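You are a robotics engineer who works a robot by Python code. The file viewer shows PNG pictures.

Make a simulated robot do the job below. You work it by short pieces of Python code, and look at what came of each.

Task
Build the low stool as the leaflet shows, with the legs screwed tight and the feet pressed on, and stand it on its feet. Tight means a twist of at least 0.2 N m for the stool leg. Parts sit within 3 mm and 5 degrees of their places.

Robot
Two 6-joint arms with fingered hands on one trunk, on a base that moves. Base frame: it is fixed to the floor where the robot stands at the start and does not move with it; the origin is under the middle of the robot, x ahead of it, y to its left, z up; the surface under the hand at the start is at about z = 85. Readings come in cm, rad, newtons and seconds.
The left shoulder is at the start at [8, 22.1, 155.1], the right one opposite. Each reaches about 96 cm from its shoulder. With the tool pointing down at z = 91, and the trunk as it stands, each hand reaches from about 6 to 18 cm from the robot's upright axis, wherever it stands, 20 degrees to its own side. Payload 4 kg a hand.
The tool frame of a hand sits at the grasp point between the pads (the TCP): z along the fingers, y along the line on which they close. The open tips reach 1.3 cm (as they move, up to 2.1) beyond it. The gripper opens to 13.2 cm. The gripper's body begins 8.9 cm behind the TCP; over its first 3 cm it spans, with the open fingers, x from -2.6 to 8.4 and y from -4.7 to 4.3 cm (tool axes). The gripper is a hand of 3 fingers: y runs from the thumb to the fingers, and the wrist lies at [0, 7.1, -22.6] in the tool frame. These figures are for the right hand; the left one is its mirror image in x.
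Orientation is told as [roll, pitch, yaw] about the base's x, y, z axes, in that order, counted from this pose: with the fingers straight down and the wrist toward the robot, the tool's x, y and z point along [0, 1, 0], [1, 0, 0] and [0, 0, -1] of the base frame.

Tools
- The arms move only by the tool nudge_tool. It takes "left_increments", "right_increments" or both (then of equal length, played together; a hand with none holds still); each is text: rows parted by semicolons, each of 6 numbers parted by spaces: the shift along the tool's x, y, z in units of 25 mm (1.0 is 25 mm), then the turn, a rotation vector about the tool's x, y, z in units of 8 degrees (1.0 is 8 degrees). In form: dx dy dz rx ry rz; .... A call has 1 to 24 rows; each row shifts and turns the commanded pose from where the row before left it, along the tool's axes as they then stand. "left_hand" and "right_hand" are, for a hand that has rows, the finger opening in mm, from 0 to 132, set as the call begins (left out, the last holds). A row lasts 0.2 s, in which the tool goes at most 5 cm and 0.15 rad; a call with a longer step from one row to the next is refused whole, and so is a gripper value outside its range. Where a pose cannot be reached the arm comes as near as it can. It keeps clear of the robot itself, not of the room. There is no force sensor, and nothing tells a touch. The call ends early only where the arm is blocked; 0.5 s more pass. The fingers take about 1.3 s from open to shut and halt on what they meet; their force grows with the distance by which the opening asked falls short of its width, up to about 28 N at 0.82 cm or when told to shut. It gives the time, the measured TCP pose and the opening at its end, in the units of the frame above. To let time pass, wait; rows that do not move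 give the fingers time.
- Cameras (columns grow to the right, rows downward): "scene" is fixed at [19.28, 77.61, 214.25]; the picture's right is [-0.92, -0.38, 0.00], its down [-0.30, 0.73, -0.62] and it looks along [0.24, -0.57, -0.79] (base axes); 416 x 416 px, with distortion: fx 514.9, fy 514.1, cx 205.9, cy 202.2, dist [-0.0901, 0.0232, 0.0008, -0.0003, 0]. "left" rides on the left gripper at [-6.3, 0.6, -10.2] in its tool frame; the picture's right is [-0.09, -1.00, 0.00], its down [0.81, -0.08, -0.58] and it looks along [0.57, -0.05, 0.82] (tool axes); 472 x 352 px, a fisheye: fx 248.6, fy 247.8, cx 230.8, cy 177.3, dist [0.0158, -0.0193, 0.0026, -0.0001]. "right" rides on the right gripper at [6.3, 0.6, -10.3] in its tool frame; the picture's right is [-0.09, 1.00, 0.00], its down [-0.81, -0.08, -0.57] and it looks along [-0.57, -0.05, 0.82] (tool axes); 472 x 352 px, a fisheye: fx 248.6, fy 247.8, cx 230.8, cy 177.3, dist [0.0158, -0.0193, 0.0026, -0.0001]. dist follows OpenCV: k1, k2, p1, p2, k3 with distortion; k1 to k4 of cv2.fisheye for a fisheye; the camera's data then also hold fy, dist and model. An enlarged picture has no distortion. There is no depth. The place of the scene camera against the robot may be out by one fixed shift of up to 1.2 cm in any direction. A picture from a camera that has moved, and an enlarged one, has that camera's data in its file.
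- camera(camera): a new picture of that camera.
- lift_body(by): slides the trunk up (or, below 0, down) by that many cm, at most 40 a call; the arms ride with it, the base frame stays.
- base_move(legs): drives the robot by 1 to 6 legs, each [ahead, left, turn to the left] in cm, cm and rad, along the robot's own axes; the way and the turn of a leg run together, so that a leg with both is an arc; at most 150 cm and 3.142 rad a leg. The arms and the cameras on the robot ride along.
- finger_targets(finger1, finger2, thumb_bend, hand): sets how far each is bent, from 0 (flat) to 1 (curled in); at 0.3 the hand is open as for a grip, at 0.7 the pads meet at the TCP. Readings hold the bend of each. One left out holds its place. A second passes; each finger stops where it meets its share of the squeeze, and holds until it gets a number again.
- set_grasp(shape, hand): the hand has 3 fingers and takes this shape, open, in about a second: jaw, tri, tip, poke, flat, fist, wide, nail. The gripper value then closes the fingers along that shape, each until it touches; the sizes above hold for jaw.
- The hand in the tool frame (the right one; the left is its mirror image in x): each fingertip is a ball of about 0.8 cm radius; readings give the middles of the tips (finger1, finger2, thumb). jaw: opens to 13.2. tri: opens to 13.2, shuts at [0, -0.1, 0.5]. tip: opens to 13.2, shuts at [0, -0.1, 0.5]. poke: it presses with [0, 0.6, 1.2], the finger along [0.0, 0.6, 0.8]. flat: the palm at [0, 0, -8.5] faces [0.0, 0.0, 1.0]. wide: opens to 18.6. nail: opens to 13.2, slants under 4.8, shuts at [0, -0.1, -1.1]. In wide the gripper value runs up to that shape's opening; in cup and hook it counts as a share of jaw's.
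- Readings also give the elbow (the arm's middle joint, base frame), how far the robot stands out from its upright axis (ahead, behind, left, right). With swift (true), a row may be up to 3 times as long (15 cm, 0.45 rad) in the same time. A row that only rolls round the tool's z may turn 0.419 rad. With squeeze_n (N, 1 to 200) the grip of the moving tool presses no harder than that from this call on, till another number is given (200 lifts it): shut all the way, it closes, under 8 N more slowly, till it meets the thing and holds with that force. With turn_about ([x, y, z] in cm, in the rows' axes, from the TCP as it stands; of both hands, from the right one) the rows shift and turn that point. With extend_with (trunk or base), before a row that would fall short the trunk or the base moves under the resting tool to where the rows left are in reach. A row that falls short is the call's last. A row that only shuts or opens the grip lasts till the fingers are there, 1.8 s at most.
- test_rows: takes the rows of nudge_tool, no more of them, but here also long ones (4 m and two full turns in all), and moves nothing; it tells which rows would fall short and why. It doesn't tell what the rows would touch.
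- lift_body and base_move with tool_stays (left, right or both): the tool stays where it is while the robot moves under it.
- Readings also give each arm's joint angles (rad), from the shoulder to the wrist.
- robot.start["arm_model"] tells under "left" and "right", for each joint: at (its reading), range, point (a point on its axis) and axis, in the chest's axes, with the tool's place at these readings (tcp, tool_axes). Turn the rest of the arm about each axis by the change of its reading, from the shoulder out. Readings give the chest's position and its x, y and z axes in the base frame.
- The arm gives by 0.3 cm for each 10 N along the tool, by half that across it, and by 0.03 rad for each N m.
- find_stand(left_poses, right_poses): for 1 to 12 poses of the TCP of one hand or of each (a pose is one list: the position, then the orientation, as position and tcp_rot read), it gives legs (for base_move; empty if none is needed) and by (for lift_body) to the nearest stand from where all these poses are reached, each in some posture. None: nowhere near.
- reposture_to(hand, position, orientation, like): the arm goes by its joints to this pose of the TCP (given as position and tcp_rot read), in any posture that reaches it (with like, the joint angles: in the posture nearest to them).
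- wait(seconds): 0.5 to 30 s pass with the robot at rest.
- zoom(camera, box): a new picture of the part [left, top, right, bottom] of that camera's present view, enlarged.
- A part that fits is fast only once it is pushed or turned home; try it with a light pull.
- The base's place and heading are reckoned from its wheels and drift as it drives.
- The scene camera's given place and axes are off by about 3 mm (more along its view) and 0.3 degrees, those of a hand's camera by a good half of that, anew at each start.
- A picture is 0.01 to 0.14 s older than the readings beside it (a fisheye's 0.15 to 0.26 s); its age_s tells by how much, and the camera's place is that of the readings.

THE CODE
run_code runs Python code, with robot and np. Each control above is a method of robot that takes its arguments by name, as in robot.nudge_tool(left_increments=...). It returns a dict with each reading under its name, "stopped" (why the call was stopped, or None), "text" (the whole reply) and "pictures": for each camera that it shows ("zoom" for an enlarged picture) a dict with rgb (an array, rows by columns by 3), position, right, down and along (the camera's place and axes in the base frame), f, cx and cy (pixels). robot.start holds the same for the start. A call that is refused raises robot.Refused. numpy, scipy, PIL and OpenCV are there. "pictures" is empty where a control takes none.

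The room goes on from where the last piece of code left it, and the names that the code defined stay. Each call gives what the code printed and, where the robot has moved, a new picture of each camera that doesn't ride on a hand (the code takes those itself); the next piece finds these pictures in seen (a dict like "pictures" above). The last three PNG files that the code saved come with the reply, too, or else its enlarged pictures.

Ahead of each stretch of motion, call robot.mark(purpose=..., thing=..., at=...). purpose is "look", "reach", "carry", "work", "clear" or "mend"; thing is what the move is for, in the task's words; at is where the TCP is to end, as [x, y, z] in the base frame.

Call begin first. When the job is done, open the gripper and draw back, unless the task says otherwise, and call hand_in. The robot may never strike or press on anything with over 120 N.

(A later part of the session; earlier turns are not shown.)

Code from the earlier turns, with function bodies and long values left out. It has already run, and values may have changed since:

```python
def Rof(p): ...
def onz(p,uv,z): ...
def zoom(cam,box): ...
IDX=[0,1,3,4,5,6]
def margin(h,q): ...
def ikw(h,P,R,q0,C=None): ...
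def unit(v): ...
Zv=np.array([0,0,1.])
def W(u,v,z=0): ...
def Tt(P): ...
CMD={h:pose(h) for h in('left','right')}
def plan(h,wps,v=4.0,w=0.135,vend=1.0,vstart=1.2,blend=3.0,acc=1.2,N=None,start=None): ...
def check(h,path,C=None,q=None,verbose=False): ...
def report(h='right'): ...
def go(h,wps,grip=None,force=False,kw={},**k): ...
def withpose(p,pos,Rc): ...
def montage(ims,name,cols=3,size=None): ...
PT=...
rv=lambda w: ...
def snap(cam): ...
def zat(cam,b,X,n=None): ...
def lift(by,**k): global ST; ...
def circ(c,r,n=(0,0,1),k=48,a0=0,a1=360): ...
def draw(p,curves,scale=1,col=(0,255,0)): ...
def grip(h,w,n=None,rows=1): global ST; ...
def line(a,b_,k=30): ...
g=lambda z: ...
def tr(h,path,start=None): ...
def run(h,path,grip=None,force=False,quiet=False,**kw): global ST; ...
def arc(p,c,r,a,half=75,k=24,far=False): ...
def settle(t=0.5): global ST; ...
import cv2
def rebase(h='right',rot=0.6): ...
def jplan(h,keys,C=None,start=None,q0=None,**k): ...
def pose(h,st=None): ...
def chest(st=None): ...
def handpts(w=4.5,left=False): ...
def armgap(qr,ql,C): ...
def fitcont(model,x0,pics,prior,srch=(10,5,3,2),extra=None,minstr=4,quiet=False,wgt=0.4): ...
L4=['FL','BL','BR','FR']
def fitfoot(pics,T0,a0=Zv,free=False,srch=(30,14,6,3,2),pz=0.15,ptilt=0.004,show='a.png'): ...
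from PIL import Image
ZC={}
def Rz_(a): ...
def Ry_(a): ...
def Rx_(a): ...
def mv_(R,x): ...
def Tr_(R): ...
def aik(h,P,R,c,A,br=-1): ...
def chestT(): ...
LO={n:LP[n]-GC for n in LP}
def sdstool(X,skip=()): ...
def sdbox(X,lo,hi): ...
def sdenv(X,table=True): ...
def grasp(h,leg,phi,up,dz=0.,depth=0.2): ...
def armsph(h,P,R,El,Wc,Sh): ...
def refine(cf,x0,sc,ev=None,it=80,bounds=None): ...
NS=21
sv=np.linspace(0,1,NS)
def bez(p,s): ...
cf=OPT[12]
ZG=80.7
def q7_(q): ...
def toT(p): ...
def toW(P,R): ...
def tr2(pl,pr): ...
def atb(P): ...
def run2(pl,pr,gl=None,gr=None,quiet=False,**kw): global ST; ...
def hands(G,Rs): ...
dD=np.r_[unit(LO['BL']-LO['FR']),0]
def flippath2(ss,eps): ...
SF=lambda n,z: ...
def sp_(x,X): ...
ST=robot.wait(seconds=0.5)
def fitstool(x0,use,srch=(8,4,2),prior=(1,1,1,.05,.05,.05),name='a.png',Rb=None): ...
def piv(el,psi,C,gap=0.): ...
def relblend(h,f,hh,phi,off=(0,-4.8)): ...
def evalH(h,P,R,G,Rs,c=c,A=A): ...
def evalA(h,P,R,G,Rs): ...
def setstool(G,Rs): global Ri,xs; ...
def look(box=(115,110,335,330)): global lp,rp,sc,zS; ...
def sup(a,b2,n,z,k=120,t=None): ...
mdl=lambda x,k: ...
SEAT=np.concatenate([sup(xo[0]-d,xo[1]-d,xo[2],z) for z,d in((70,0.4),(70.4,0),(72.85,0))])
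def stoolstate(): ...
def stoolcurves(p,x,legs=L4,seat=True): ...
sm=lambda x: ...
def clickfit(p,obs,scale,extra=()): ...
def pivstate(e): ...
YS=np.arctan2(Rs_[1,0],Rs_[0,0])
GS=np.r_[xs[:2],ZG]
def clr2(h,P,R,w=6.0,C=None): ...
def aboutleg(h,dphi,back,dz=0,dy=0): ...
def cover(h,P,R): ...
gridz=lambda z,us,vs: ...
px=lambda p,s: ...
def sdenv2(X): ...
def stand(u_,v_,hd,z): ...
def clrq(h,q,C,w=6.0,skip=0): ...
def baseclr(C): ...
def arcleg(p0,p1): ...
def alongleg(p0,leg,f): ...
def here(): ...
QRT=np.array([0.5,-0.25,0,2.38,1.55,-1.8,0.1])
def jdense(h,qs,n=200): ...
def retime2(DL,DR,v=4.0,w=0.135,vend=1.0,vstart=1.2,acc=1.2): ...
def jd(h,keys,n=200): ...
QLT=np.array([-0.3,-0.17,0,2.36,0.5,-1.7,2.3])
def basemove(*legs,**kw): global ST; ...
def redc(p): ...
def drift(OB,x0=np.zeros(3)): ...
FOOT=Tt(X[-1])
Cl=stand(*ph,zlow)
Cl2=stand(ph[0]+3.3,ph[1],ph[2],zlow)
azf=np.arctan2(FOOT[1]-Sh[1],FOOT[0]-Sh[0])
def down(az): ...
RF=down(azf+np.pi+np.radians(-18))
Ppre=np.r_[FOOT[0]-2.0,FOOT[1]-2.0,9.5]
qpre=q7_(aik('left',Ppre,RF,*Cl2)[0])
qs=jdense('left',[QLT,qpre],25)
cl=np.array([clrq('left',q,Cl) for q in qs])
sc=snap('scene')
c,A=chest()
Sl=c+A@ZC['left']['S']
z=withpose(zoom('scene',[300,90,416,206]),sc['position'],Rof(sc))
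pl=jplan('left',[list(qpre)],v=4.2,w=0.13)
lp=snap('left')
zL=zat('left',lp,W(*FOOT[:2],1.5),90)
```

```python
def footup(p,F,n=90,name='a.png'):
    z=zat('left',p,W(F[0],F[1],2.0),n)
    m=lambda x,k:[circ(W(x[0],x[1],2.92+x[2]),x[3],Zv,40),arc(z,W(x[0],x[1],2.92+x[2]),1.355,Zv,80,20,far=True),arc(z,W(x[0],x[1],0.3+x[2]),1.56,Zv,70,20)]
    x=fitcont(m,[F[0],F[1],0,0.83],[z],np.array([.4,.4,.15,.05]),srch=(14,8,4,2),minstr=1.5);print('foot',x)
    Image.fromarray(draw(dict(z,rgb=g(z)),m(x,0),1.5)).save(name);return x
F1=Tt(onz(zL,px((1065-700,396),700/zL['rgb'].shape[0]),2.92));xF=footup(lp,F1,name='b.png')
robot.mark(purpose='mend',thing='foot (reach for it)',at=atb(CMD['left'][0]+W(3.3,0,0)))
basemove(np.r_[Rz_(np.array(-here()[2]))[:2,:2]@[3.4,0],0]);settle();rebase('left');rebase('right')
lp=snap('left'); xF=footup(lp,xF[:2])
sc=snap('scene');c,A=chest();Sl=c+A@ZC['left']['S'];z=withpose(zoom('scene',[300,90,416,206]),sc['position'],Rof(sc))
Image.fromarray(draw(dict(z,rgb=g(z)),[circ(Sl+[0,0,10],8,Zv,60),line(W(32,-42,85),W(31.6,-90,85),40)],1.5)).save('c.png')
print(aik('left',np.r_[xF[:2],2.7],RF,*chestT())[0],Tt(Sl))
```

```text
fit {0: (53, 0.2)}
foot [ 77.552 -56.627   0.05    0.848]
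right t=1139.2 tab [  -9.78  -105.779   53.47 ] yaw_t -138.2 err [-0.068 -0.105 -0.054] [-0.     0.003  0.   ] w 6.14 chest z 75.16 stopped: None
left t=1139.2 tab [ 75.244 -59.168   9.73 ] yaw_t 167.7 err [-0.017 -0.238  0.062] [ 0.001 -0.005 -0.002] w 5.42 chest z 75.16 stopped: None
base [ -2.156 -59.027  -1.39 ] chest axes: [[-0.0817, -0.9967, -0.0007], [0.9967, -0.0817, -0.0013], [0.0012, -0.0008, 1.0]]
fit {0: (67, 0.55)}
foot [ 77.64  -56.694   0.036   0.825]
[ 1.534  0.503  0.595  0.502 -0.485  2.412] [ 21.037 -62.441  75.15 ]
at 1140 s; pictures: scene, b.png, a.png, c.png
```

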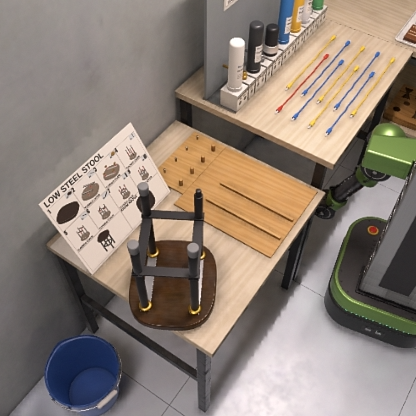

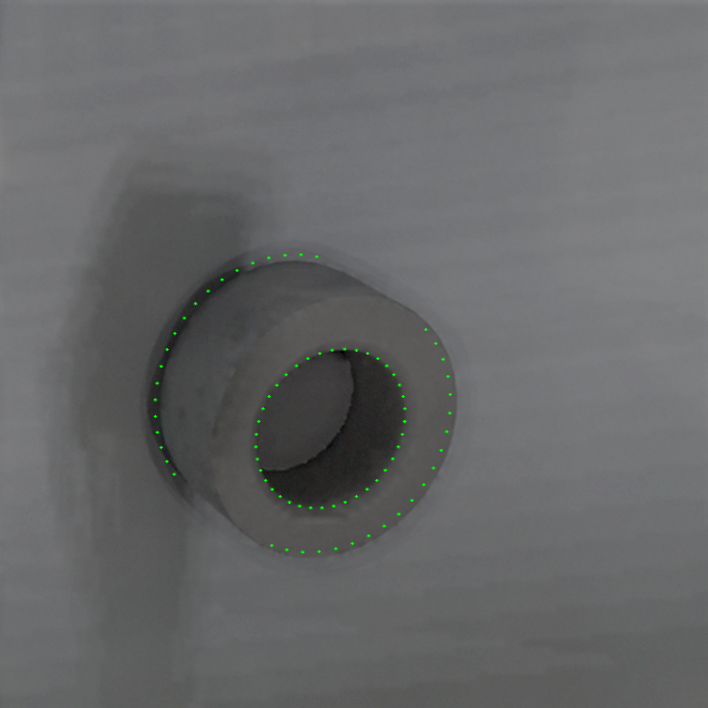

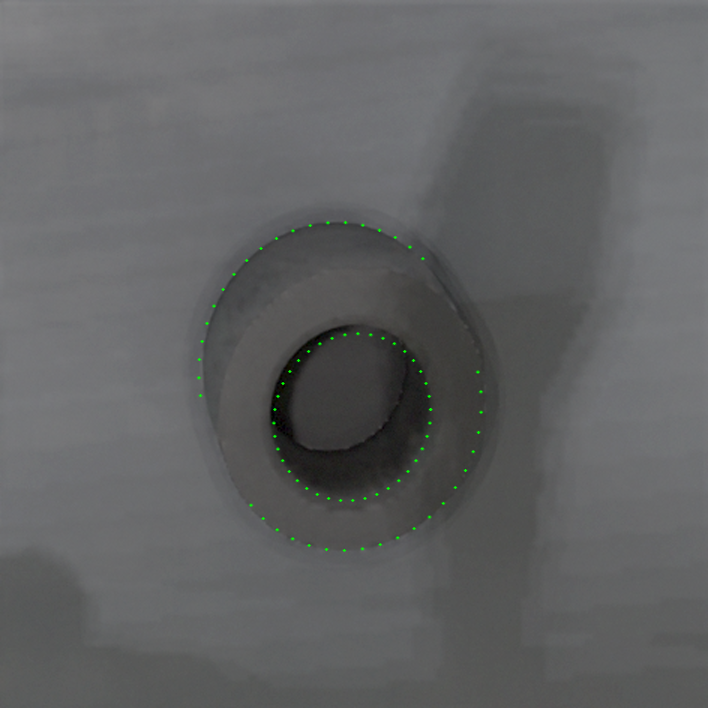

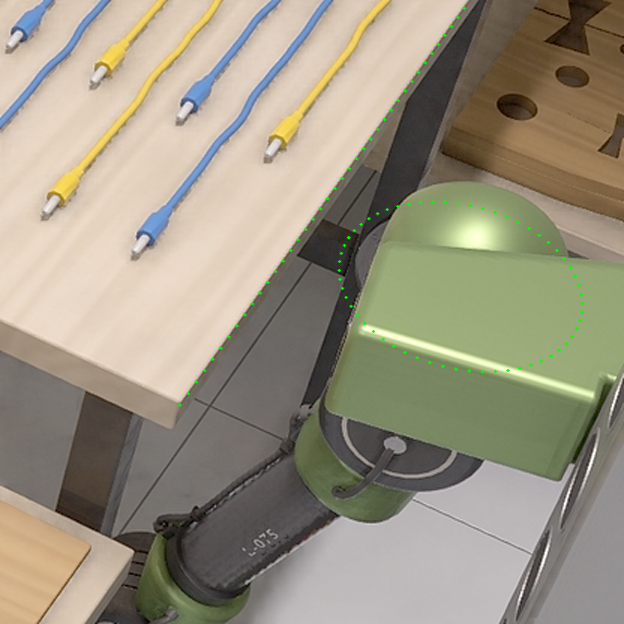

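```python
Fp=np.array([77.62,-56.64]);Pg=np.r_[Fp,2.75]-0.15*RF[:,1]
pl=plan('left',[toW(Pg+[0,0,3.2],RF),toW(Pg,RF)],v=1.8,vend=0.4,vstart=0.8,acc=0.4,blend=1.5);print(check('left',pl),[clrq('left',ikw('left',*p_,np.array(ST['left_joint angles']))[0],chestT(),5.4,skip=12)[1] for p_ in pl])
robot.mark(purpose='mend',thing='foot (reach for it)',at=atb(pl[-1][0]))
run('left',pl);settle();report('left');print(ST['left_joint angles'])
lp=snap('left');xF=footup(lp,Fp,130);P,R=toT(pose('left'));print('foot top in tool',R.T@(np.r_[xF[:2],2.92+xF[2]]-P))
Image.fromarray(cv2.resize(g(lp),None,fx=1.6,fy=1.6,interpolation=cv2.INTER_CUBIC)).save('b.png')
```

```text
(0.329, 0.12, array([ 1.537,  0.513,  0.   ,  0.586,  0.504, -0.484,  2.406])) [3.2, 3.2, 2.8, 2.5, 2.9, 2.9, 3.0]
left t=1142.2 tab [ 77.837 -56.565   2.74 ] yaw_t 167.7 err [ 0.071  0.107 -0.01 ] [-0.001 -0.002 -0.001] w 5.38 chest z 75.16 stopped: None
left t=1142.7 tab [ 77.843 -56.584   2.74 ] yaw_t 167.7 err [ 0.076  0.087 -0.01 ] [-0.001 -0.002 -0.001] w 5.38 chest z 75.16 stopped: None
[1.548, 0.52, 0.0, 0.571, 0.532, -0.485, 2.372]
fit {0: (71, 0.6)}
foot [ 77.602 -56.501   0.153   0.885]
foot top in tool [-0.03   0.252 -0.333]
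at 1143 s; pictures: scene, a.png, b.png
```

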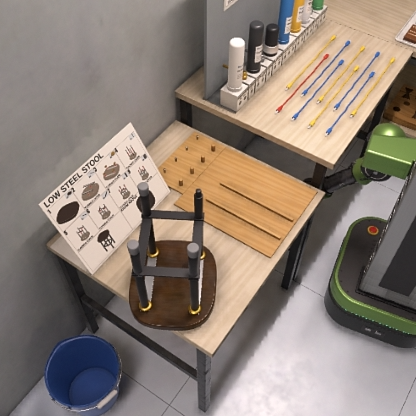

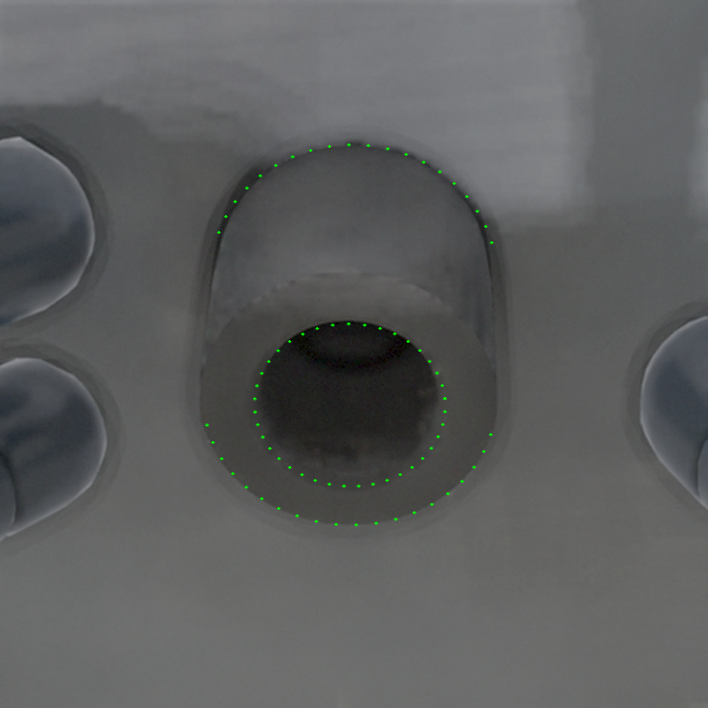

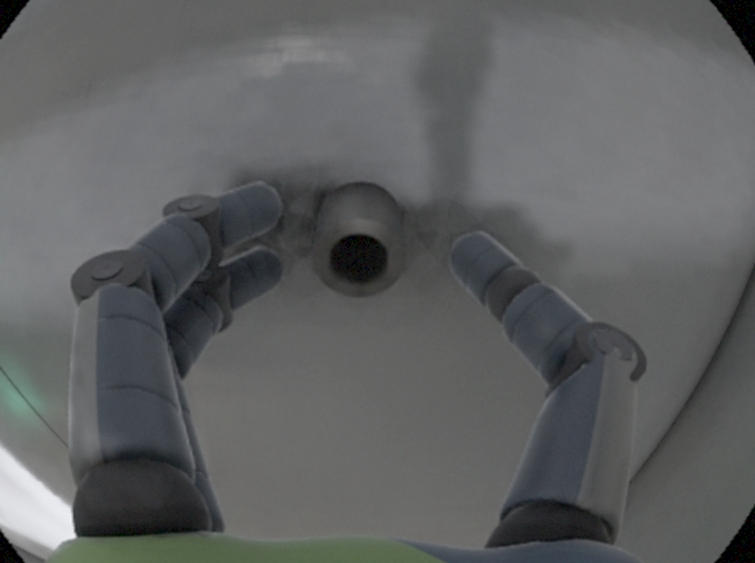

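```python
robot.mark(purpose='mend',thing='foot (pick it up)',at=atb(CMD['left'][0]))
grip('left',0,9)
P,R=CMD['left'];robot.mark(purpose='mend',thing='foot (pick it up)',at=atb(P+W(-2.5,-1,4.5)))
if ST['left_width']>1.8:
    go('left',[(P+[0,0,2],R),(P+W(-2.5,-1,4.5),R)],v=2,vstart=0.6,acc=0.6,vend=0.8)
def footinleft(x0=(0,0.2,-0.3,0,0),name='a.png'):
    p=snap('left');P,R=pose('left');z=zat('left',p,P+R@[0,0.2,0.8],130)
    def m(x,k):
        T=P+R@x[:3];a=R@unit(np.array([x[3],x[4],1.]));return [circ(T,0.835,a,40),arc(z,T,1.355,a,60,20,far=True),arc(z,T+a*2.62,1.56,a,60,20)]
    x=fitcont(m,x0,[z],np.array([.3,.3,.3,.08,.08]),srch=(14,8,4,2),minstr=1.5);print('open end in left tool',x)
    montage([draw(dict(z,rgb=g(z)),m(x,0)),g(p)],name,2,640);return x
xL=footinleft();print(ST['left_fingertips'],ST['left_width'])
```

```text
left t=1144.8 tab [ 77.833 -56.587   2.72 ] yaw_t 167.7 err [ 0.066  0.085 -0.03 ] [-0.001 -0.002 -0.001] w 2.18 chest z 75.16 stopped: None
[[-1.2, 1.81, 0.5], [1.19, 1.7, 0.47], [0.02, -1.9, 0.33]] [0.64, 0.65, 0.63]
left t=1146.5 tab [ 75.24  -57.688   7.29 ] yaw_t 167.7 err [-0.027 -0.016  0.04 ] [-0.001 -0.002 -0.001] w 2.12 chest z 75.16 stopped: None
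fit {0: (67, 0.29)}
open end in left tool [-0.104  0.219 -0.468  0.023 -0.021]
[[-1.2, 1.81, 0.5], [1.19, 1.7, 0.47], [0.02, -1.9, 0.33]] 2.12
at 1146 s; pictures: scene, a.png
```

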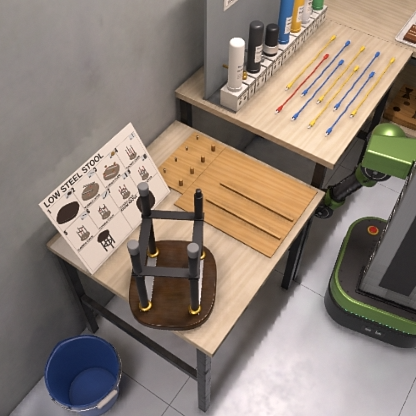

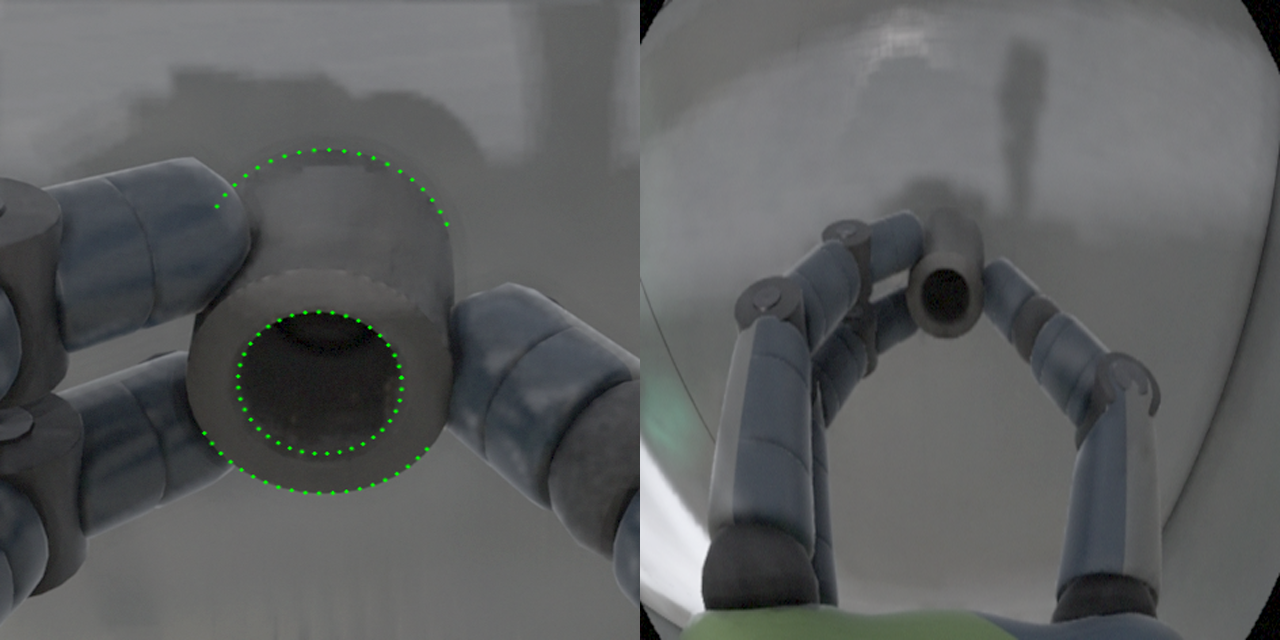

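```python
C=chestT();c,A=C;rs=np.random.RandomState(1);N=60000
Pq=c+np.c_[rs.uniform(28,44,N),rs.uniform(-10,6,N),rs.uniform(-40,-12,N)]@A.T
az=rs.uniform(-2.2,-0.6,N);el=rs.uniform(-0.7,0.7,N);RL=A@Rz_(az)@Ry_(np.pi/2-el)@Rz_(rs.uniform(-np.pi,np.pi,N));RR=RL@np.diag([1.,-1,-1])
okk=np.ones(N,bool);qq={};cost=np.zeros(N)
for h,R,offs,qref in(('left',RL,(0,-4),QLT[IDX]),('right',RR,(0,-8),QRT[IDX])):
    for o in offs:
        P=Pq+(RL[:,:,2]*2.15 if h=='right' else 0)+R[:,:,2]*o
        q,El,Wc,Sh,ex=aik(h,P,R,c,A);rg=ZC[h]['rg'][IDX];m=np.minimum(q-rg[:,0],rg[:,1]-q).min(1);X,r=armsph(h,P,R,El,Wc,Sh);Xc=(X-np.r_[c[:2],0])@A
        okk&=(m>0.12)&(ex==0)&(np.abs(q[:,4])>0.4)&((sdbox(Xc,[-29,-28,0],[27,28,26.5])-r).min(1)>1.5)&(sdbox((El-c)@A,[-25,-10,-200],[-6,10,50])>12.5)&((X[...,1]-r).min(1)>-116)&((X[...,0]+r).max(1)<33)
        if o==0:qq[h]=q;cost+=0.3*np.abs(q-qref).sum(1)-2*np.minimum(m,0.3)
idx=np.where(okk)[0];print(len(idx))
for i in idx[np.argsort(cost[idx])[:8]]: print(round(cost[i],2),((Pq[i]-c)@A).round(0),(A.T@RL[i])[:,2].round(2),qq['left'][i].round(2),qq['right'][i].round(2))
iH=idx[np.argmin(cost[idx])]
```

```text
432
0.06 [ 39.  -8. -21.] [-0.04 -0.8  -0.61] [-0.25  0.19  2.25  1.61 -1.58  2.16] [ 0.34 -0.22  2.11  1.58 -1.64 -1.54]
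0.07 [ 42.  -7. -20.] [-0.17 -0.82 -0.54] [-0.18  0.27  2.09  1.72 -1.55  2.29] [ 0.31 -0.18  2.16  1.48 -1.66 -1.24]
0.16 [ 41.  -7. -13.] [ 0.05 -0.83 -0.55] [-0.18  0.31  2.33  1.6  -1.49  2.34] [ 0.28 -0.02  2.19  1.56 -1.71 -1.27]
0.19 [ 40.  -8. -20.] [ 0.06 -0.82 -0.57] [-0.22  0.17  2.27  1.61 -1.58  2.03] [ 0.3  -0.14  2.06  1.57 -1.63 -1.64]
0.24 [ 40. -10. -28.] [-0.14 -0.84 -0.53] [-0.24  0.12  2.02  1.71 -1.55  1.95] [ 0.4  -0.23  1.98  1.46 -1.69 -1.59]
0.25 [ 42.  -8. -15.] [ 0.09 -0.84 -0.54] [-0.21  0.32  2.25  1.66 -1.62  2.  ] [ 0.31 -0.04  2.13  1.56 -1.57 -1.62]
0.25 [ 40.  -9. -24.] [ 0.05 -0.8  -0.6 ] [-0.27  0.13  2.2   1.56 -1.57  1.92] [ 0.34 -0.15  1.93  1.6  -1.65 -1.77]
0.26 [ 41.  -6. -13.] [-0.09 -0.88 -0.46] [-0.13  0.31  2.2   1.83 -1.52  2.23] [ 0.29 -0.08  2.34  1.4  -1.67 -1.18]
at 1146 s; pictures: none, as the robot has not moved
```

```python
iH=idx[np.argsort(cost[idx])[1]];PH,RHL,RHR=Pq[iH],RL[iH],RR[iH]
qLh=q7_(qq['left'][iH]);qRp=q7_(aik('right',PH+RHL[:,2]*(2.15+6.0),RHR,*C)[0]);print(qLh,qRp)
rebase('left');ql=np.array(ST['left_joint angles']);qr=np.array(ST['right_joint angles'])
vl=[np.array([1.25,0.2,0,1.35,0.4,-0.95,2.6]),np.array([0.4,0.1,0,1.95,1.0,-1.4,2.4])]
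QL=jdense('left',[ql]+vl+[qLh],40);QR=jdense('right',[qr,qRp],40)
cl=np.array([clrq('left',q,C) for q in QL]);cr=np.array([clrq('right',q,C) for q in QR]);print(cl.min(0),cr.min(0),cl[:,1],[round(armgap(a,b2,C),0) for a,b2 in zip(QR[::4],QL[::4])],armgap(qRp,qLh,C))
DL=jd('left',vl+[qLh]);DR=jd('right',[qRp],140);DR=DR+[DR[-1]]*60
pl,pr=retime2(DL,DR,v=4.0,w=0.13,vend=0.7,acc=0.8);print(len(pl),tr2(pl,pr)[:250])
def handgap(pl_,pr_,wl=2.2,wr=5.0):
    a=handpts(wl,True);b2=handpts(wr,False);Xa=pl_[0]+a[:,:3]@pl_[1].T;Xb=pr_[0]+b2[:,:3]@pr_[1].T;return (np.linalg.norm(Xa[:,None]-Xb[None],axis=2)-a[:,3][:,None]-b2[:,3]).min()
hg_=[round(handgap(a,b2),1) for a,b2 in zip(pl,pr)];print(hg_)
if cl.min()>2.4 and cr.min()>2.4 and min(hg_)>3:
    robot.mark(purpose='mend',thing='foot (hand it to the right hand)',at=atb(pl[-1][0]))
    run2(pl,pr,gr=52);settle();xL=footinleft(xL);print(ST['left_fingertips'],ST['left_width'])
    rp=snap('right');Image.fromarray(cv2.resize(g(rp),None,fx=2,fy=2,interpolation=cv2.INTER_CUBIC)).save('b.png')
```

```text
[-0.185  0.274  0.     2.093  1.718 -1.546  2.29 ] [ 0.476 -0.175  0.     2.064  1.519 -1.8   -1.352]
[61.6  2.5  5.3] [93.9 18.5  4.6] [2.5 3.2 3.2 3.2 3.2 3.2 3.2 3.2 3.2 3.2 3.2 3.2 3.2 3.2 3.2 3.2 3.2 3.2 3.2 3.2 3.2 3.2 3.2 3.2 3.2 3.2 3.2 3.2 3.2 3.2 3.2 3.2 3.2 3.2 3.2 3.2 3.2 3.2 3.2
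 3.2] [np.float64(44.0), np.float64(44.0), np.float64(44.0), np.float64(44.0), np.float64(44.0), np.float64(44.0), np.float64(44.0), np.float64(35.0), np.float64(23.0), np.float64(13.0)] 8.139232624851134
33 every row is in reach
left fingertips at the last pose, as now bent (base frame): [[-27.0, -99.8, 53.8], [-26.2, -97.6, 53.6], [-28.2, -97.8, 56.9]]
right fingertips at the last pose, as now bent (base frame): [[-34.4, -94.6, 54.5], [-35.3, -96.9, 54
[np.float64(84.5), np.float64(83.4), np.float64(81.8), np.float64(79.8), np.float64(77.7), np.float64(75.7), np.float64(73.7), np.float64(71.7), np.float64(69.6), np.float64(67.5), np.float64(65.4), np.float64(63.2), np.float64(61.0), np.float64(58.7), np.float64(56.2), np.float64(53.6), np.float64(50.8), np.float64(47.8), np.float64(44.6), np.float64(41.2), np.float64(37.9), np.float64(34.1), np.float64(30.1), np.float64(26.3), np.float64(22.5), np.float64(18.8), np.float64(15.2), np.float64(11.7), np.float64(8.7), np.float64(7.0), np.float64(6.2), np.float64(5.8), np.float64(5.8)]
left t=1155.1 tab [  -2.128 -101.464   55.52 ] yaw_t -11.6 err [-0.259  0.117 -0.094] [ 0.003 -0.003  0.001] w 2.04 chest z 75.15 stopped: None
right t=1155.1 tab [  -8.737 -101.263   51.17 ] yaw_t 168.3 err [-0.044  0.088 -0.013] [ 0.004 -0.003 -0.002] w 5.11 chest z 75.15 stopped: None
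fit {0: (74, 0.25)}
open end in left tool [-0.142  0.127 -0.454  0.025 -0.015]
[[-1.23, 1.69, 0.48], [1.17, 1.57, 0.51], [-0.05, -1.84, 0.39]] 2.04
at 1156 s; pictures: scene, a.png, b.png
```

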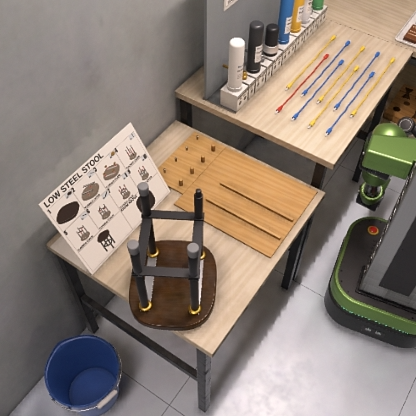

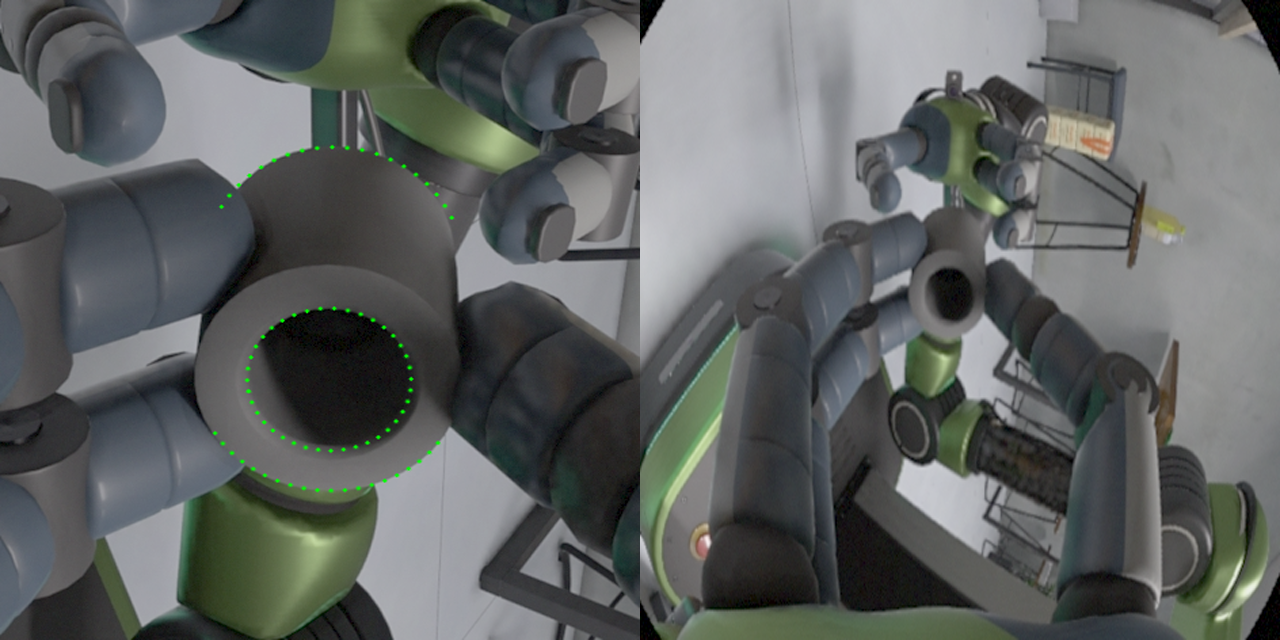

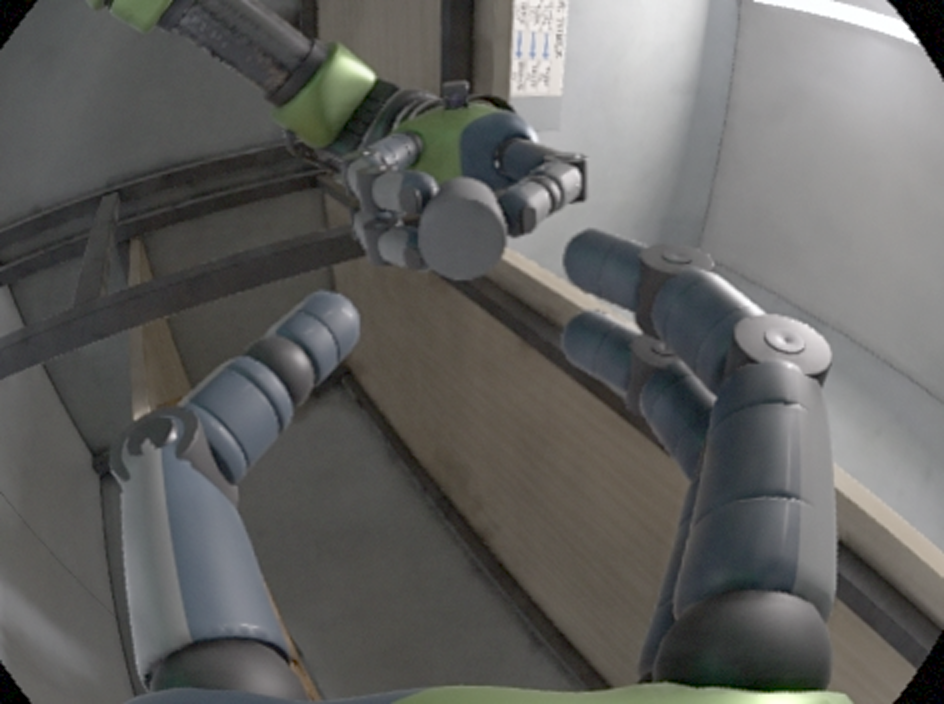

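```python
PL,RLm=pose('left');aF=RLm@unit(np.array([xL[3],xL[4],1.]));T0=PL+RLm@xL[:3]+aF*2.92
rp=snap('right');zr=zat('right',rp,T0-aF*0.8,110);T,a,d=fitfoot([zr],T0,aF,srch=(20,10,5,3),pz=0.3,ptilt=0.02)
PR,RRm=pose('right');print('cap in right tool',RRm.T@(T-PR),RRm.T@a,'left-based',RRm.T@(T0-PR))
rebase('right');rebase('left')
Rt=CMD['right'][1];Tm=0.5*(T+T0);Pt=Tm-Rt@[0,0.18,-0.36]
pr=plan('right',[(Pt-Rt[:,2]*2.5,Rt),(Pt,Rt)],v=1.6,vend=0.35,vstart=0.7,acc=0.4);print(len(pr),tr('right',pr),[round(handgap(CMD['left'],k,2.04,5.0),2) for k in pr],round(handgap(CMD['left'],pr[-1],2.04,2.5),2))
```

```text
fit {0: (87, 0.85)}
foot top [  -4.375 -101.425   54.233] axis [-0.836  0.036 -0.547] dims [1.56  2.92  1.355] scene shift [-0.069  0.331  0.099]
cap in right tool [-0.038  0.178  5.329] [ 0.009 -0.    -1.   ] left-based [-0.09  -0.054  5.433]
6 (True, 'every row is in reach') [np.float64(4.77), np.float64(3.69), np.float64(2.4), np.float64(1.4), np.float64(0.78), np.float64(0.47)] 0.01
at 1156 s; pictures: scene, a.png
```

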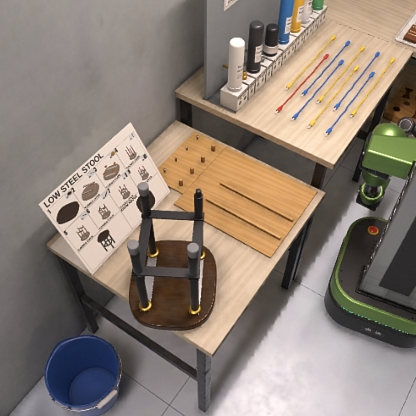

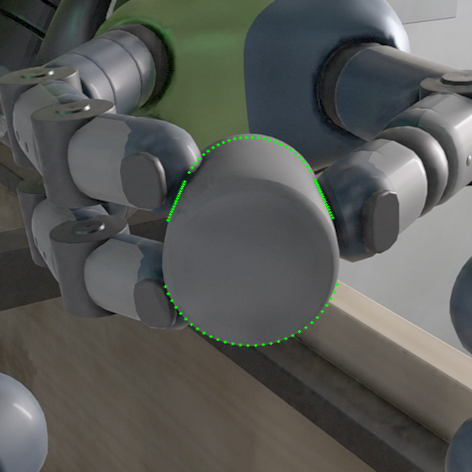

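```python
Tm=T+0.4*aF*((T0-T)@aF);Pt=Tm-Rt@[0,0.18,-0.36]
pr=plan('right',[(Pt-Rt[:,2]*2.5,Rt),(Pt,Rt)],v=1.6,vend=0.35,vstart=0.7,acc=0.4)
robot.mark(purpose='mend',thing='foot (take it with the right hand)',at=atb(Pt))
run('right',pr);settle();report('right');report('left')
rp=snap('right');zr=zat('right',rp,Tm-aF*0.8,150);T,a,d=fitfoot([zr],Tm,aF,srch=(20,10,5,3),pz=0.3,ptilt=0.02,show='b.png')
PR,RRm=pose('right');print('cap in right tool',RRm.T@(T-PR),RRm.T@a);xL=footinleft(xL)
PL,RLm=pose('left');print('right tips in left tool',[(RLm.T@(PR+RRm@np.array(t)-PL)).round(2) for t in ST['right_fingertips']])
```

```text
right t=1157.4 tab [  -3.899 -101.619   54.14 ] yaw_t 168.3 err [ 0.041 -0.163 -0.163] [ 0.001 -0.001 -0.001] w 5.11 chest z 75.15 stopped: None
right t=1157.9 tab [  -3.889 -101.617   54.14 ] yaw_t 168.3 err [ 0.051 -0.16  -0.163] [ 0.001 -0.001 -0.001] w 5.11 chest z 75.15 stopped: None
left t=1157.9 tab [  -2.133 -101.486   55.52 ] yaw_t -11.7 err [0.01  0.003 0.01 ] [ 0.001 -0.001  0.   ] w 2.11 chest z 75.15 stopped: None
fit {0: (87, 0.49)}
foot top [  -4.23  -101.456   54.109] axis [-0.836  0.041 -0.547] dims [1.56  2.92  1.355] scene shift [-0.069  0.331  0.099]
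cap in right tool [ 0.133  0.176 -0.307] [ 0.014  0.001 -1.   ]
fit {0: (74, 0.25)}
open end in left tool [-0.17   0.099 -0.476  0.07   0.007]
right tips in left tool [array([ 1.03, -3.15,  1.6 ]), array([-1.35, -3.16,  1.66]), array([-0.23,  3.66,  1.84])]
at 1158 s; pictures: scene, b.png, a.png
```

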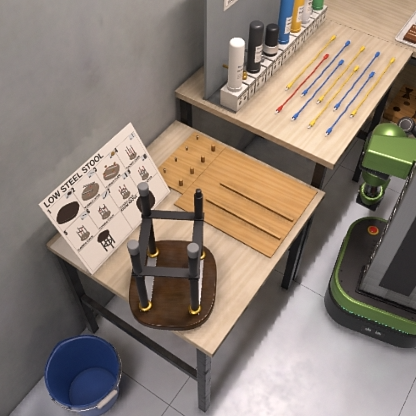

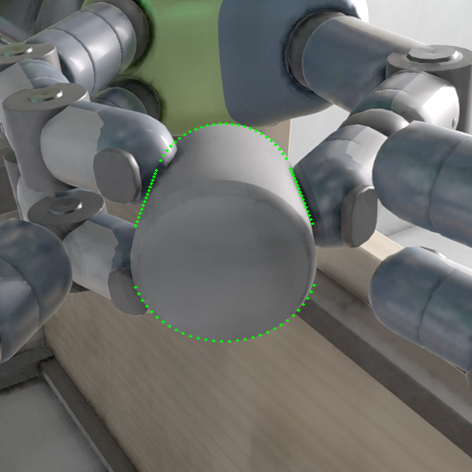

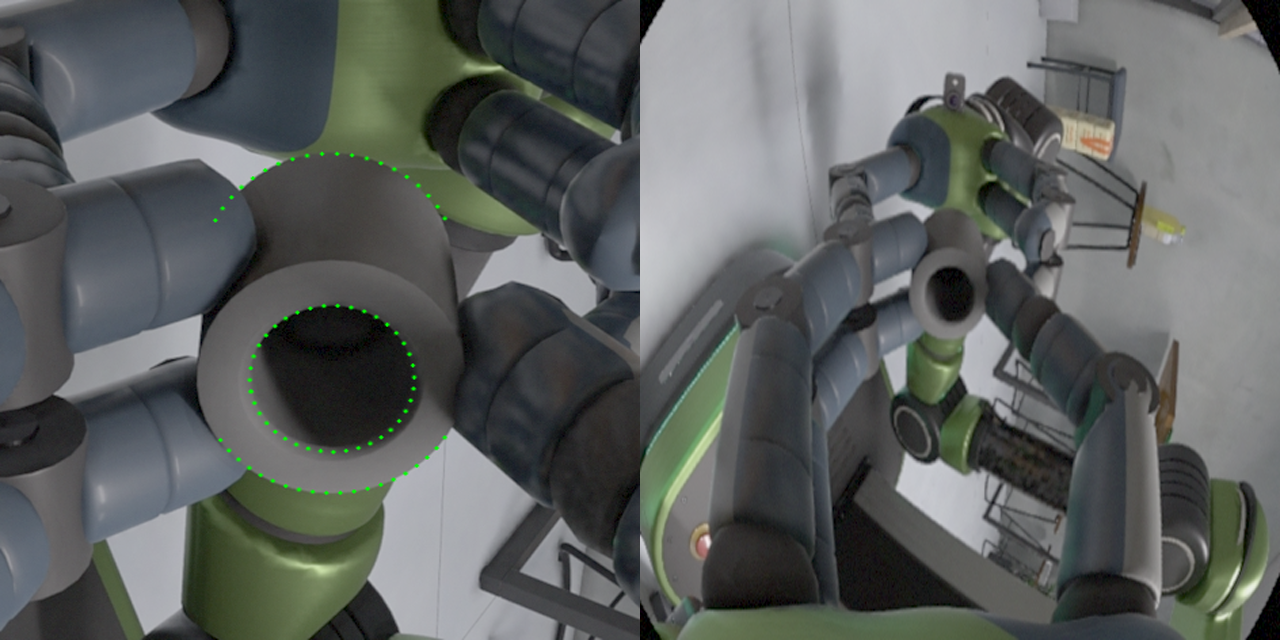

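```python
robot.mark(purpose='mend',thing='foot (take it with the right hand)',at=atb(CMD['right'][0]))
grip('right',0,10);print(ST['left_fingertips'],ST['left_width'])
rp=snap('right');zr=zat('right',rp,Tm-aF*0.8,150);T,a,d=fitfoot([zr],T,aF,srch=(14,8,4,2),pz=0.3,ptilt=0.02,show='b.png')
PR,RRm=pose('right');print('cap in right tool',RRm.T@(T-PR),RRm.T@a);xL=footinleft(xL)
```

```text
right t=1159.4 tab [  -3.923 -101.491   54.15 ] yaw_t 168.4 err [ 0.017 -0.035 -0.153] [-0.    -0.004  0.002] w 2.28 chest z 75.15 stopped: None
[[1.17, 2.33, 0.75], [-1.24, 1.74, 0.62], [-0.04, -2.43, 0.49]] [0.6, 0.64, 0.62]
[[-1.15, 1.76, 0.53], [1.2, 1.59, 0.41], [0.01, -1.75, 0.4]] 2.06
fit {0: (86, 0.2)}
foot top [  -4.06  -101.439   54.06 ] axis [-0.84   0.045 -0.541] dims [1.56  2.92  1.355] scene shift [-0.069  0.331  0.099]
cap in right tool [ 0.047  0.005 -0.165] [ 0.02   0.011 -1.   ]
fit {0: (77, 0.22)}
open end in left tool [-0.18   0.193 -0.483  0.086 -0.013]
at 1159 s; pictures: scene, b.png, a.png
```

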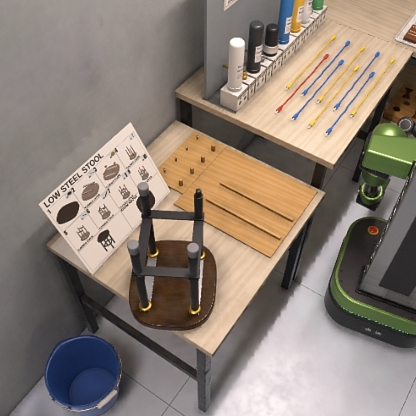

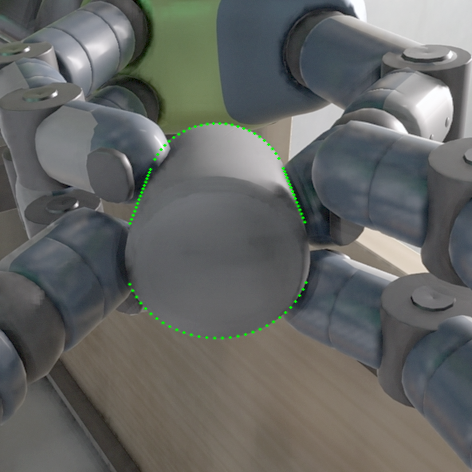

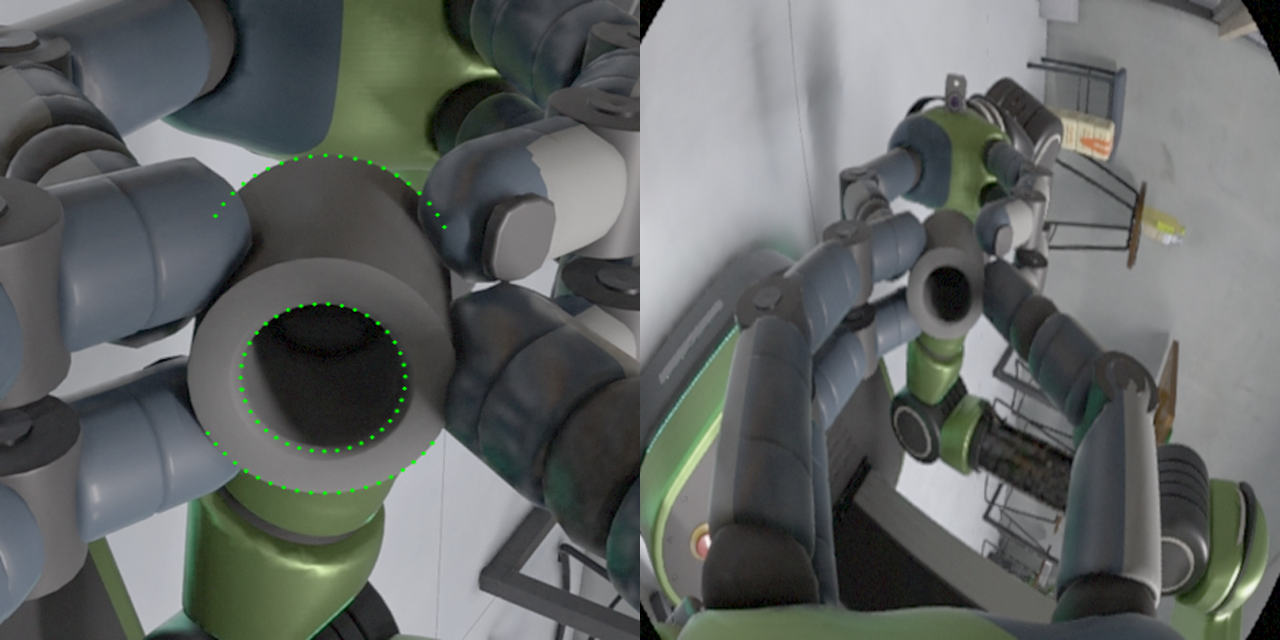

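```python
robot.mark(purpose='mend',thing='foot (let go with the left hand)',at=atb(CMD['left'][0]))
ST=robot.finger_targets(thumb_bend=0.52,hand='left');print(ST['left_fingertips'],ST['right_fingertips'],ST['right_width'])
rp=snap('right');zr=zat('right',rp,Tm-aF*0.8,150);T,a,d=fitfoot([zr],T,aF,srch=(14,8,4,2),pz=0.3,ptilt=0.05,show='b.png')
PR,RRm=pose('right');print('cap in right tool',RRm.T@(T-PR),RRm.T@a);xL=footinleft(xL)
```

```text
[[-1.22, 1.82, 0.59], [1.16, 1.62, 0.53], [0.05, -3.43, 0.41]] [[1.27, 1.86, 0.59], [-1.21, 1.64, 0.41], [0.03, -2.07, 0.38]] 2.15
fit {0: (86, 0.38)}
foot top [  -4.174 -101.454   54.024] axis [-0.822  0.036 -0.569] dims [1.56  2.92  1.355] scene shift [-0.069  0.331  0.099]
cap in right tool [ 0.02   0.082 -0.299] [ 0.014 -0.027 -1.   ]
fit {0: (72, 0.29)}
open end in left tool [-0.227  0.138 -0.405  0.098  0.012]
at 1161 s; pictures: scene, b.png, a.png
```

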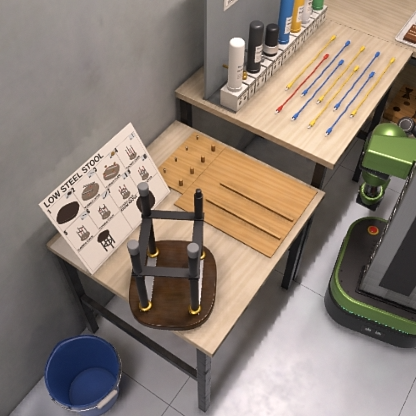

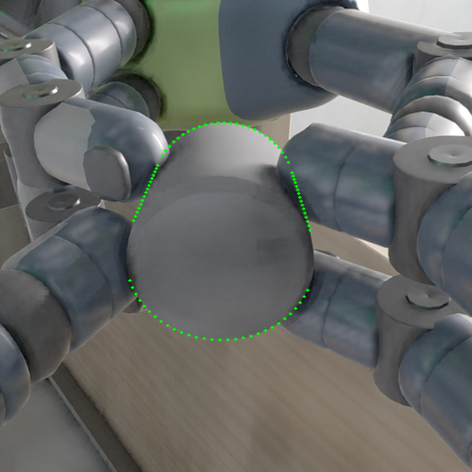

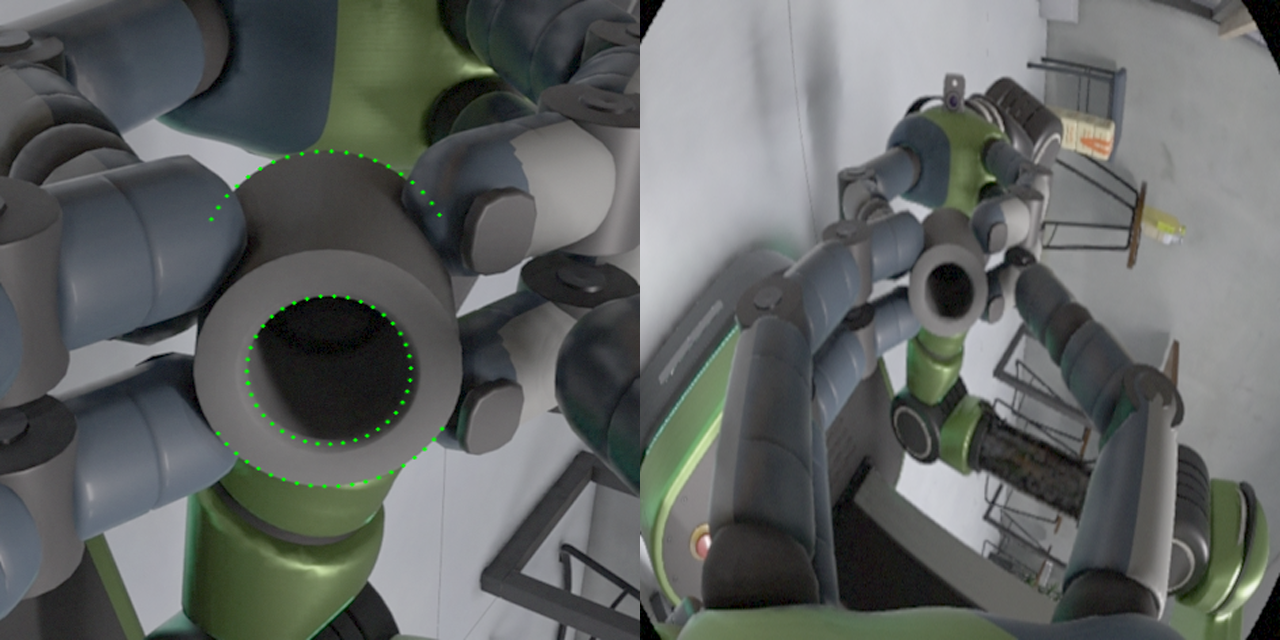

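```python
HG=83.0;POCK=np.array([0,1.1,-7.6])
SP2=np.r_[SEAT[:120:6],SEAT[240::6],[[*(LO[n]+1.56*np.array([np.cos(a),np.sin(a)])),107.1-ZG] for n in L4 for a in np.arange(4)*np.pi/2+0.88]]
AD=np.arctan2(dD[1],dD[0])
def grasp3(h,dphi):
    phi=AD+(np.radians(40)+dphi if h=='left' else np.pi-np.radians(40)-dphi)
    R=grasp(h,cf[h],phi,1)[1];return np.array([*LO[cf[h]],HG-ZG])-R@POCK,R
_th=np.linspace(0,np.pi,181)
def zneed(sg): return np.array([-(((SP2-[0,0,HG-ZG])@rv(dD*sg*t).T)[:,2]).min() for t in _th])
N3='dL dR p1 p2 p3 u1 u2 u3 v1 v2 v3 zx cz bu bv by'.split();I3={n:i for i,n in enumerate(N3)}
SGN=1.0 if (rv(dD*0.5)@[0,0,1])[0]<0 else -1.0;ZN=zneed(SGN);print(SGN,ZN[::10].round(1))
from scipy.ndimage import gaussian_filter1d
ZP=ZN.copy()
for k in range(200): ZP=np.maximum(gaussian_filter1d(np.pad(ZP,30,'reflect',reflect_type='odd'),2)[30:-30],ZN)
print((ZP-ZN)[::10].round(1))
def path3(x,s):
    p=lambda n:x[:,I3[n]:I3[n]+1];o=0*p('dL');th=np.pi*s+o;psi=YS+bez([o,p('p1'),p('p2'),p('p3')],s)
    Rs=Rz_(psi+AD)@Rx_(SGN*th)@Rz_(o-AD)
    Cc=np.stack([bez([GS[0]+o,p('u1'),p('u2'),p('u3')],s),bez([GS[1]+o,p('v1'),p('v2'),p('v3')],s),70+np.interp(th,_th,ZP)+1.5+p('zx')*np.sin(th)],-1)
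    return Cc-Rs[...,2]*(HG-ZG),Rs
def eval3(x,cf_=None,info=False):
    G,Rs=path3(x,sv);G=np.concatenate([G[:,:1]-[0,0,1.5],G,G[:,-1:]-[0,0,1.5]],1);Rs=np.concatenate([Rs[:,:1],Rs,Rs[:,-1:]],1);p=lambda n:x[:,I3[n]]
    c=np.stack([p('bu'),p('bv'),p('cz')],-1)[:,None];A0=Rz_(p('by'))[:,None];cost=0;inf={};hg=lambda v:np.maximum(v,0)
    for i,h in enumerate(('left','right')):
        pg,Rg=grasp3(h,x[:,i]);R=Rs@Rg[:,None];P=G+mv_(Rs,pg[:,None]);P[:,0]-=10*R[:,0,:,2];P[:,-1]-=10*R[:,-1,:,2]
        q,El,Wc,Sh,ex=aik(h,P,R,c,A0);q=np.unwrap(q,axis=1);rg=ZC[h]['rg'][IDX];m=np.minimum(q-rg[:,0],rg[:,1]-q);m[...,2]-=0.3*(q[...,2]<1.2)
        mt=np.r_[0.1,np.full(NS,0.28),0.1][:,None]
        cost=cost+(hg(mt-m)**2).sum((1,2))*10+(ex**2).sum(1)*0.3+0.1*(np.diff(q,axis=1)**2).sum((1,2))
        X,r=armsph(h,P,R,El,Wc,Sh);ec=sdbox(mv_(Tr_(A0),El-c),[-25,-10,-200],[-6,10,50])
        de=np.minimum(sdenv(X),sdbox(X,[32,-42,66],[101,31,72]))-r;ds=sdstool(((X-G[...,None,:])@Rs)[...,7:,:])-r[7:]
        cost=cost+0.05*((hg(3.5-de)**2).sum((1,2))+(hg(4.5-ds)**2).sum((1,2)))+0.1*(hg(14-ec)**2).sum(1)
        if info: inf[h]=dict(m=m[0,1:-1].min(0).round(2),mpre=m[0,[0,-1]].min(1).round(2),env=de.min().round(1),st=ds.min().round(1),ec=ec.min().round(1),q0=q[0,1].round(2),q1=q[0,-2].round(2))
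    Xp=G[...,None,:]+SP2@Tr_(Rs);dp=sdenv(Xp,False);fe=Xp[:,-1,-16:];ft=np.minimum(np.minimum(fe[...,0]-33,31-fe[...,1]),fe[...,1]+6.7)
    cost=cost+0.05*((hg(3-dp)**2).sum((1,2))+(hg(4.5-ft)**2).sum(1)*2)+hg(p('bu')-2.5)**2*0.5
    cost=cost+1.0*(p('p1')**2+(p('p2')-p('p1'))**2+(p('p3')-p('p2'))**2)+0.01*(np.diff(G[:,1:-1,:2],axis=1)**2).sum((1,2))*3+10*(p('dL')**2+p('dR')**2)+0.02*p('zx')**2
    if info: inf.update(se=dp.min().round(1),ft=ft.min().round(1));return cost[0],inf
    return cost
SC3=np.array([.2,.2,.3,.3,.3,8,8,5,8,8,5,5,6,6,6,.2]);BD3=[(None,None)]*16;BD3[I3['zx']]=(0,10)
f3,x3=refine(None,np.array([0,0,0,0,0,55,54,53,17,14,12,0,122,1,24,-0.14]),SC3,eval3,it=150,bounds=BD3)
def show3(x): print({n:round(float(v),2) for n,v in zip(N3,x)});print(str(eval3(x[None],None,True)).replace('np.float64','').replace('array',''))
show3(x3)
```

```text
-1.0 [13.  15.5 17.4 18.9 19.8 20.  19.7 18.8 17.3 15.7 17.3 20.8 23.6 25.7 27.  27.5 27.2 26.  24.1]
[0.  0.  0.  0.  0.  0.  0.1 0.8 2.3 4.3 3.6 1.4 0.3 0.  0.  0.  0.  0.  0. ]
{'dL': -0.01, 'dR': -0.01, 'p1': -0.05, 'p2': -0.1, 'p3': -0.14, 'u1': 52.24, 'u2': 52.09, 'u3': 54.26, 'v1': 17.88, 'v2': 16.27, 'v3': 13.44, 'zx': 0.05, 'cz': 114.83, 'bu': 0.3, 'bv': 28.71, 'by': -0.26}
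((0.24520037199720315), {'left': {'m': ([1.63, 1.24, 0.71, 1.24, 0.32, 0.31]), 'mpre': ([0.1 , 0.12]), 'env': (8.6), 'st': (4.2), 'ec': (20.8), 'q0': ([ 0.23,  0.09,  1.78,  1.61, -1.69,  0.31]), 'q1': ([ 0.08,  0.51,  1.51,  1.61, -1.65, -2.69])}, 'right': {'m': ([1.74, 1.37, 0.85, 1.25, 0.3 , 0.33]), 'mpre': ([0.1 , 0.14]), 'env': (3.4), 'st': (4.2), 'ec': (25.3), 'q0': ([ 0.02,  0.23,  1.6 ,  1.61, -1.71,  0.27]), 'q1': ([ 0.12,  0.49,  1.54,  1.61, -1.66, -2.67])}, 'se': (7.0), 'ft': (4.4)})
at 1161 s; pictures: none, as the robot has not moved
```

```python
SF3=np.array([0.3,28.7,-0.26])
for cz in(136,142,148,154):
    Cq=stand(*SF3,cz);row=[]
    for n in('FR','BR','FL','BL'):
        best=[]
        for az in np.radians(np.arange(0,360,10)):
            qs_=[aik('right',np.r_[Tt(PT[n])[:2],z_],down(az),*Cq) for z_ in(105.5,113)]
            m=min(margin('right',q7_(o[0]))-o[4]-(0.3 if o[0][2]<0.6 else 0) for o in qs_)
            if m>0.2 and qs_[0][0][5]<0 and abs(qs_[0][0][4])>0.45: best.append(int(round(np.degrees(az))))
        row.append((n,best[:1]+best[-1:]))
    print(cz,row)
Cq=stand(*SF3,148)
for n in('FR','BR','FL','BL'):
    for az in(110,130): print(n,az,aik('right',np.r_[Tt(PT[n])[:2],107],down(np.radians(az)),*Cq)[0])
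```

```text
136 [('FR', []), ('BR', [140, 160]), ('FL', []), ('BL', [])]
142 [('FR', []), ('BR', [130, 160]), ('FL', []), ('BL', [160, 180])]
148 [('FR', [140, 150]), ('BR', [110, 160]), ('FL', [170, 170]), ('BL', [140, 180])]
154 [('FR', [120, 160]), ('BR', [100, 170]), ('FL', [150, 180]), ('BL', [130, 180])]
FR 110 [-0.432  0.416  1.689 -0.724 -1.869 -2.055]
FR 130 [-0.415  0.361  1.775 -0.589 -1.703 -2.327]
BR 110 [-0.514  0.824  0.974 -0.7   -1.686 -1.792]
BR 130 [-0.503  0.741  1.129 -0.616 -1.528 -2.11 ]
FL 110 [-0.82   0.34   1.807 -0.837 -2.131 -1.832]
FL 130 [-0.822  0.282  1.894 -0.754 -1.945 -2.079]
BL 110 [-0.813  0.74   1.131 -0.738 -1.931 -1.618]
BL 130 [-0.814  0.663  1.269 -0.705 -1.758 -1.916]
at 1161 s; pictures: none, as the robot has not moved
```

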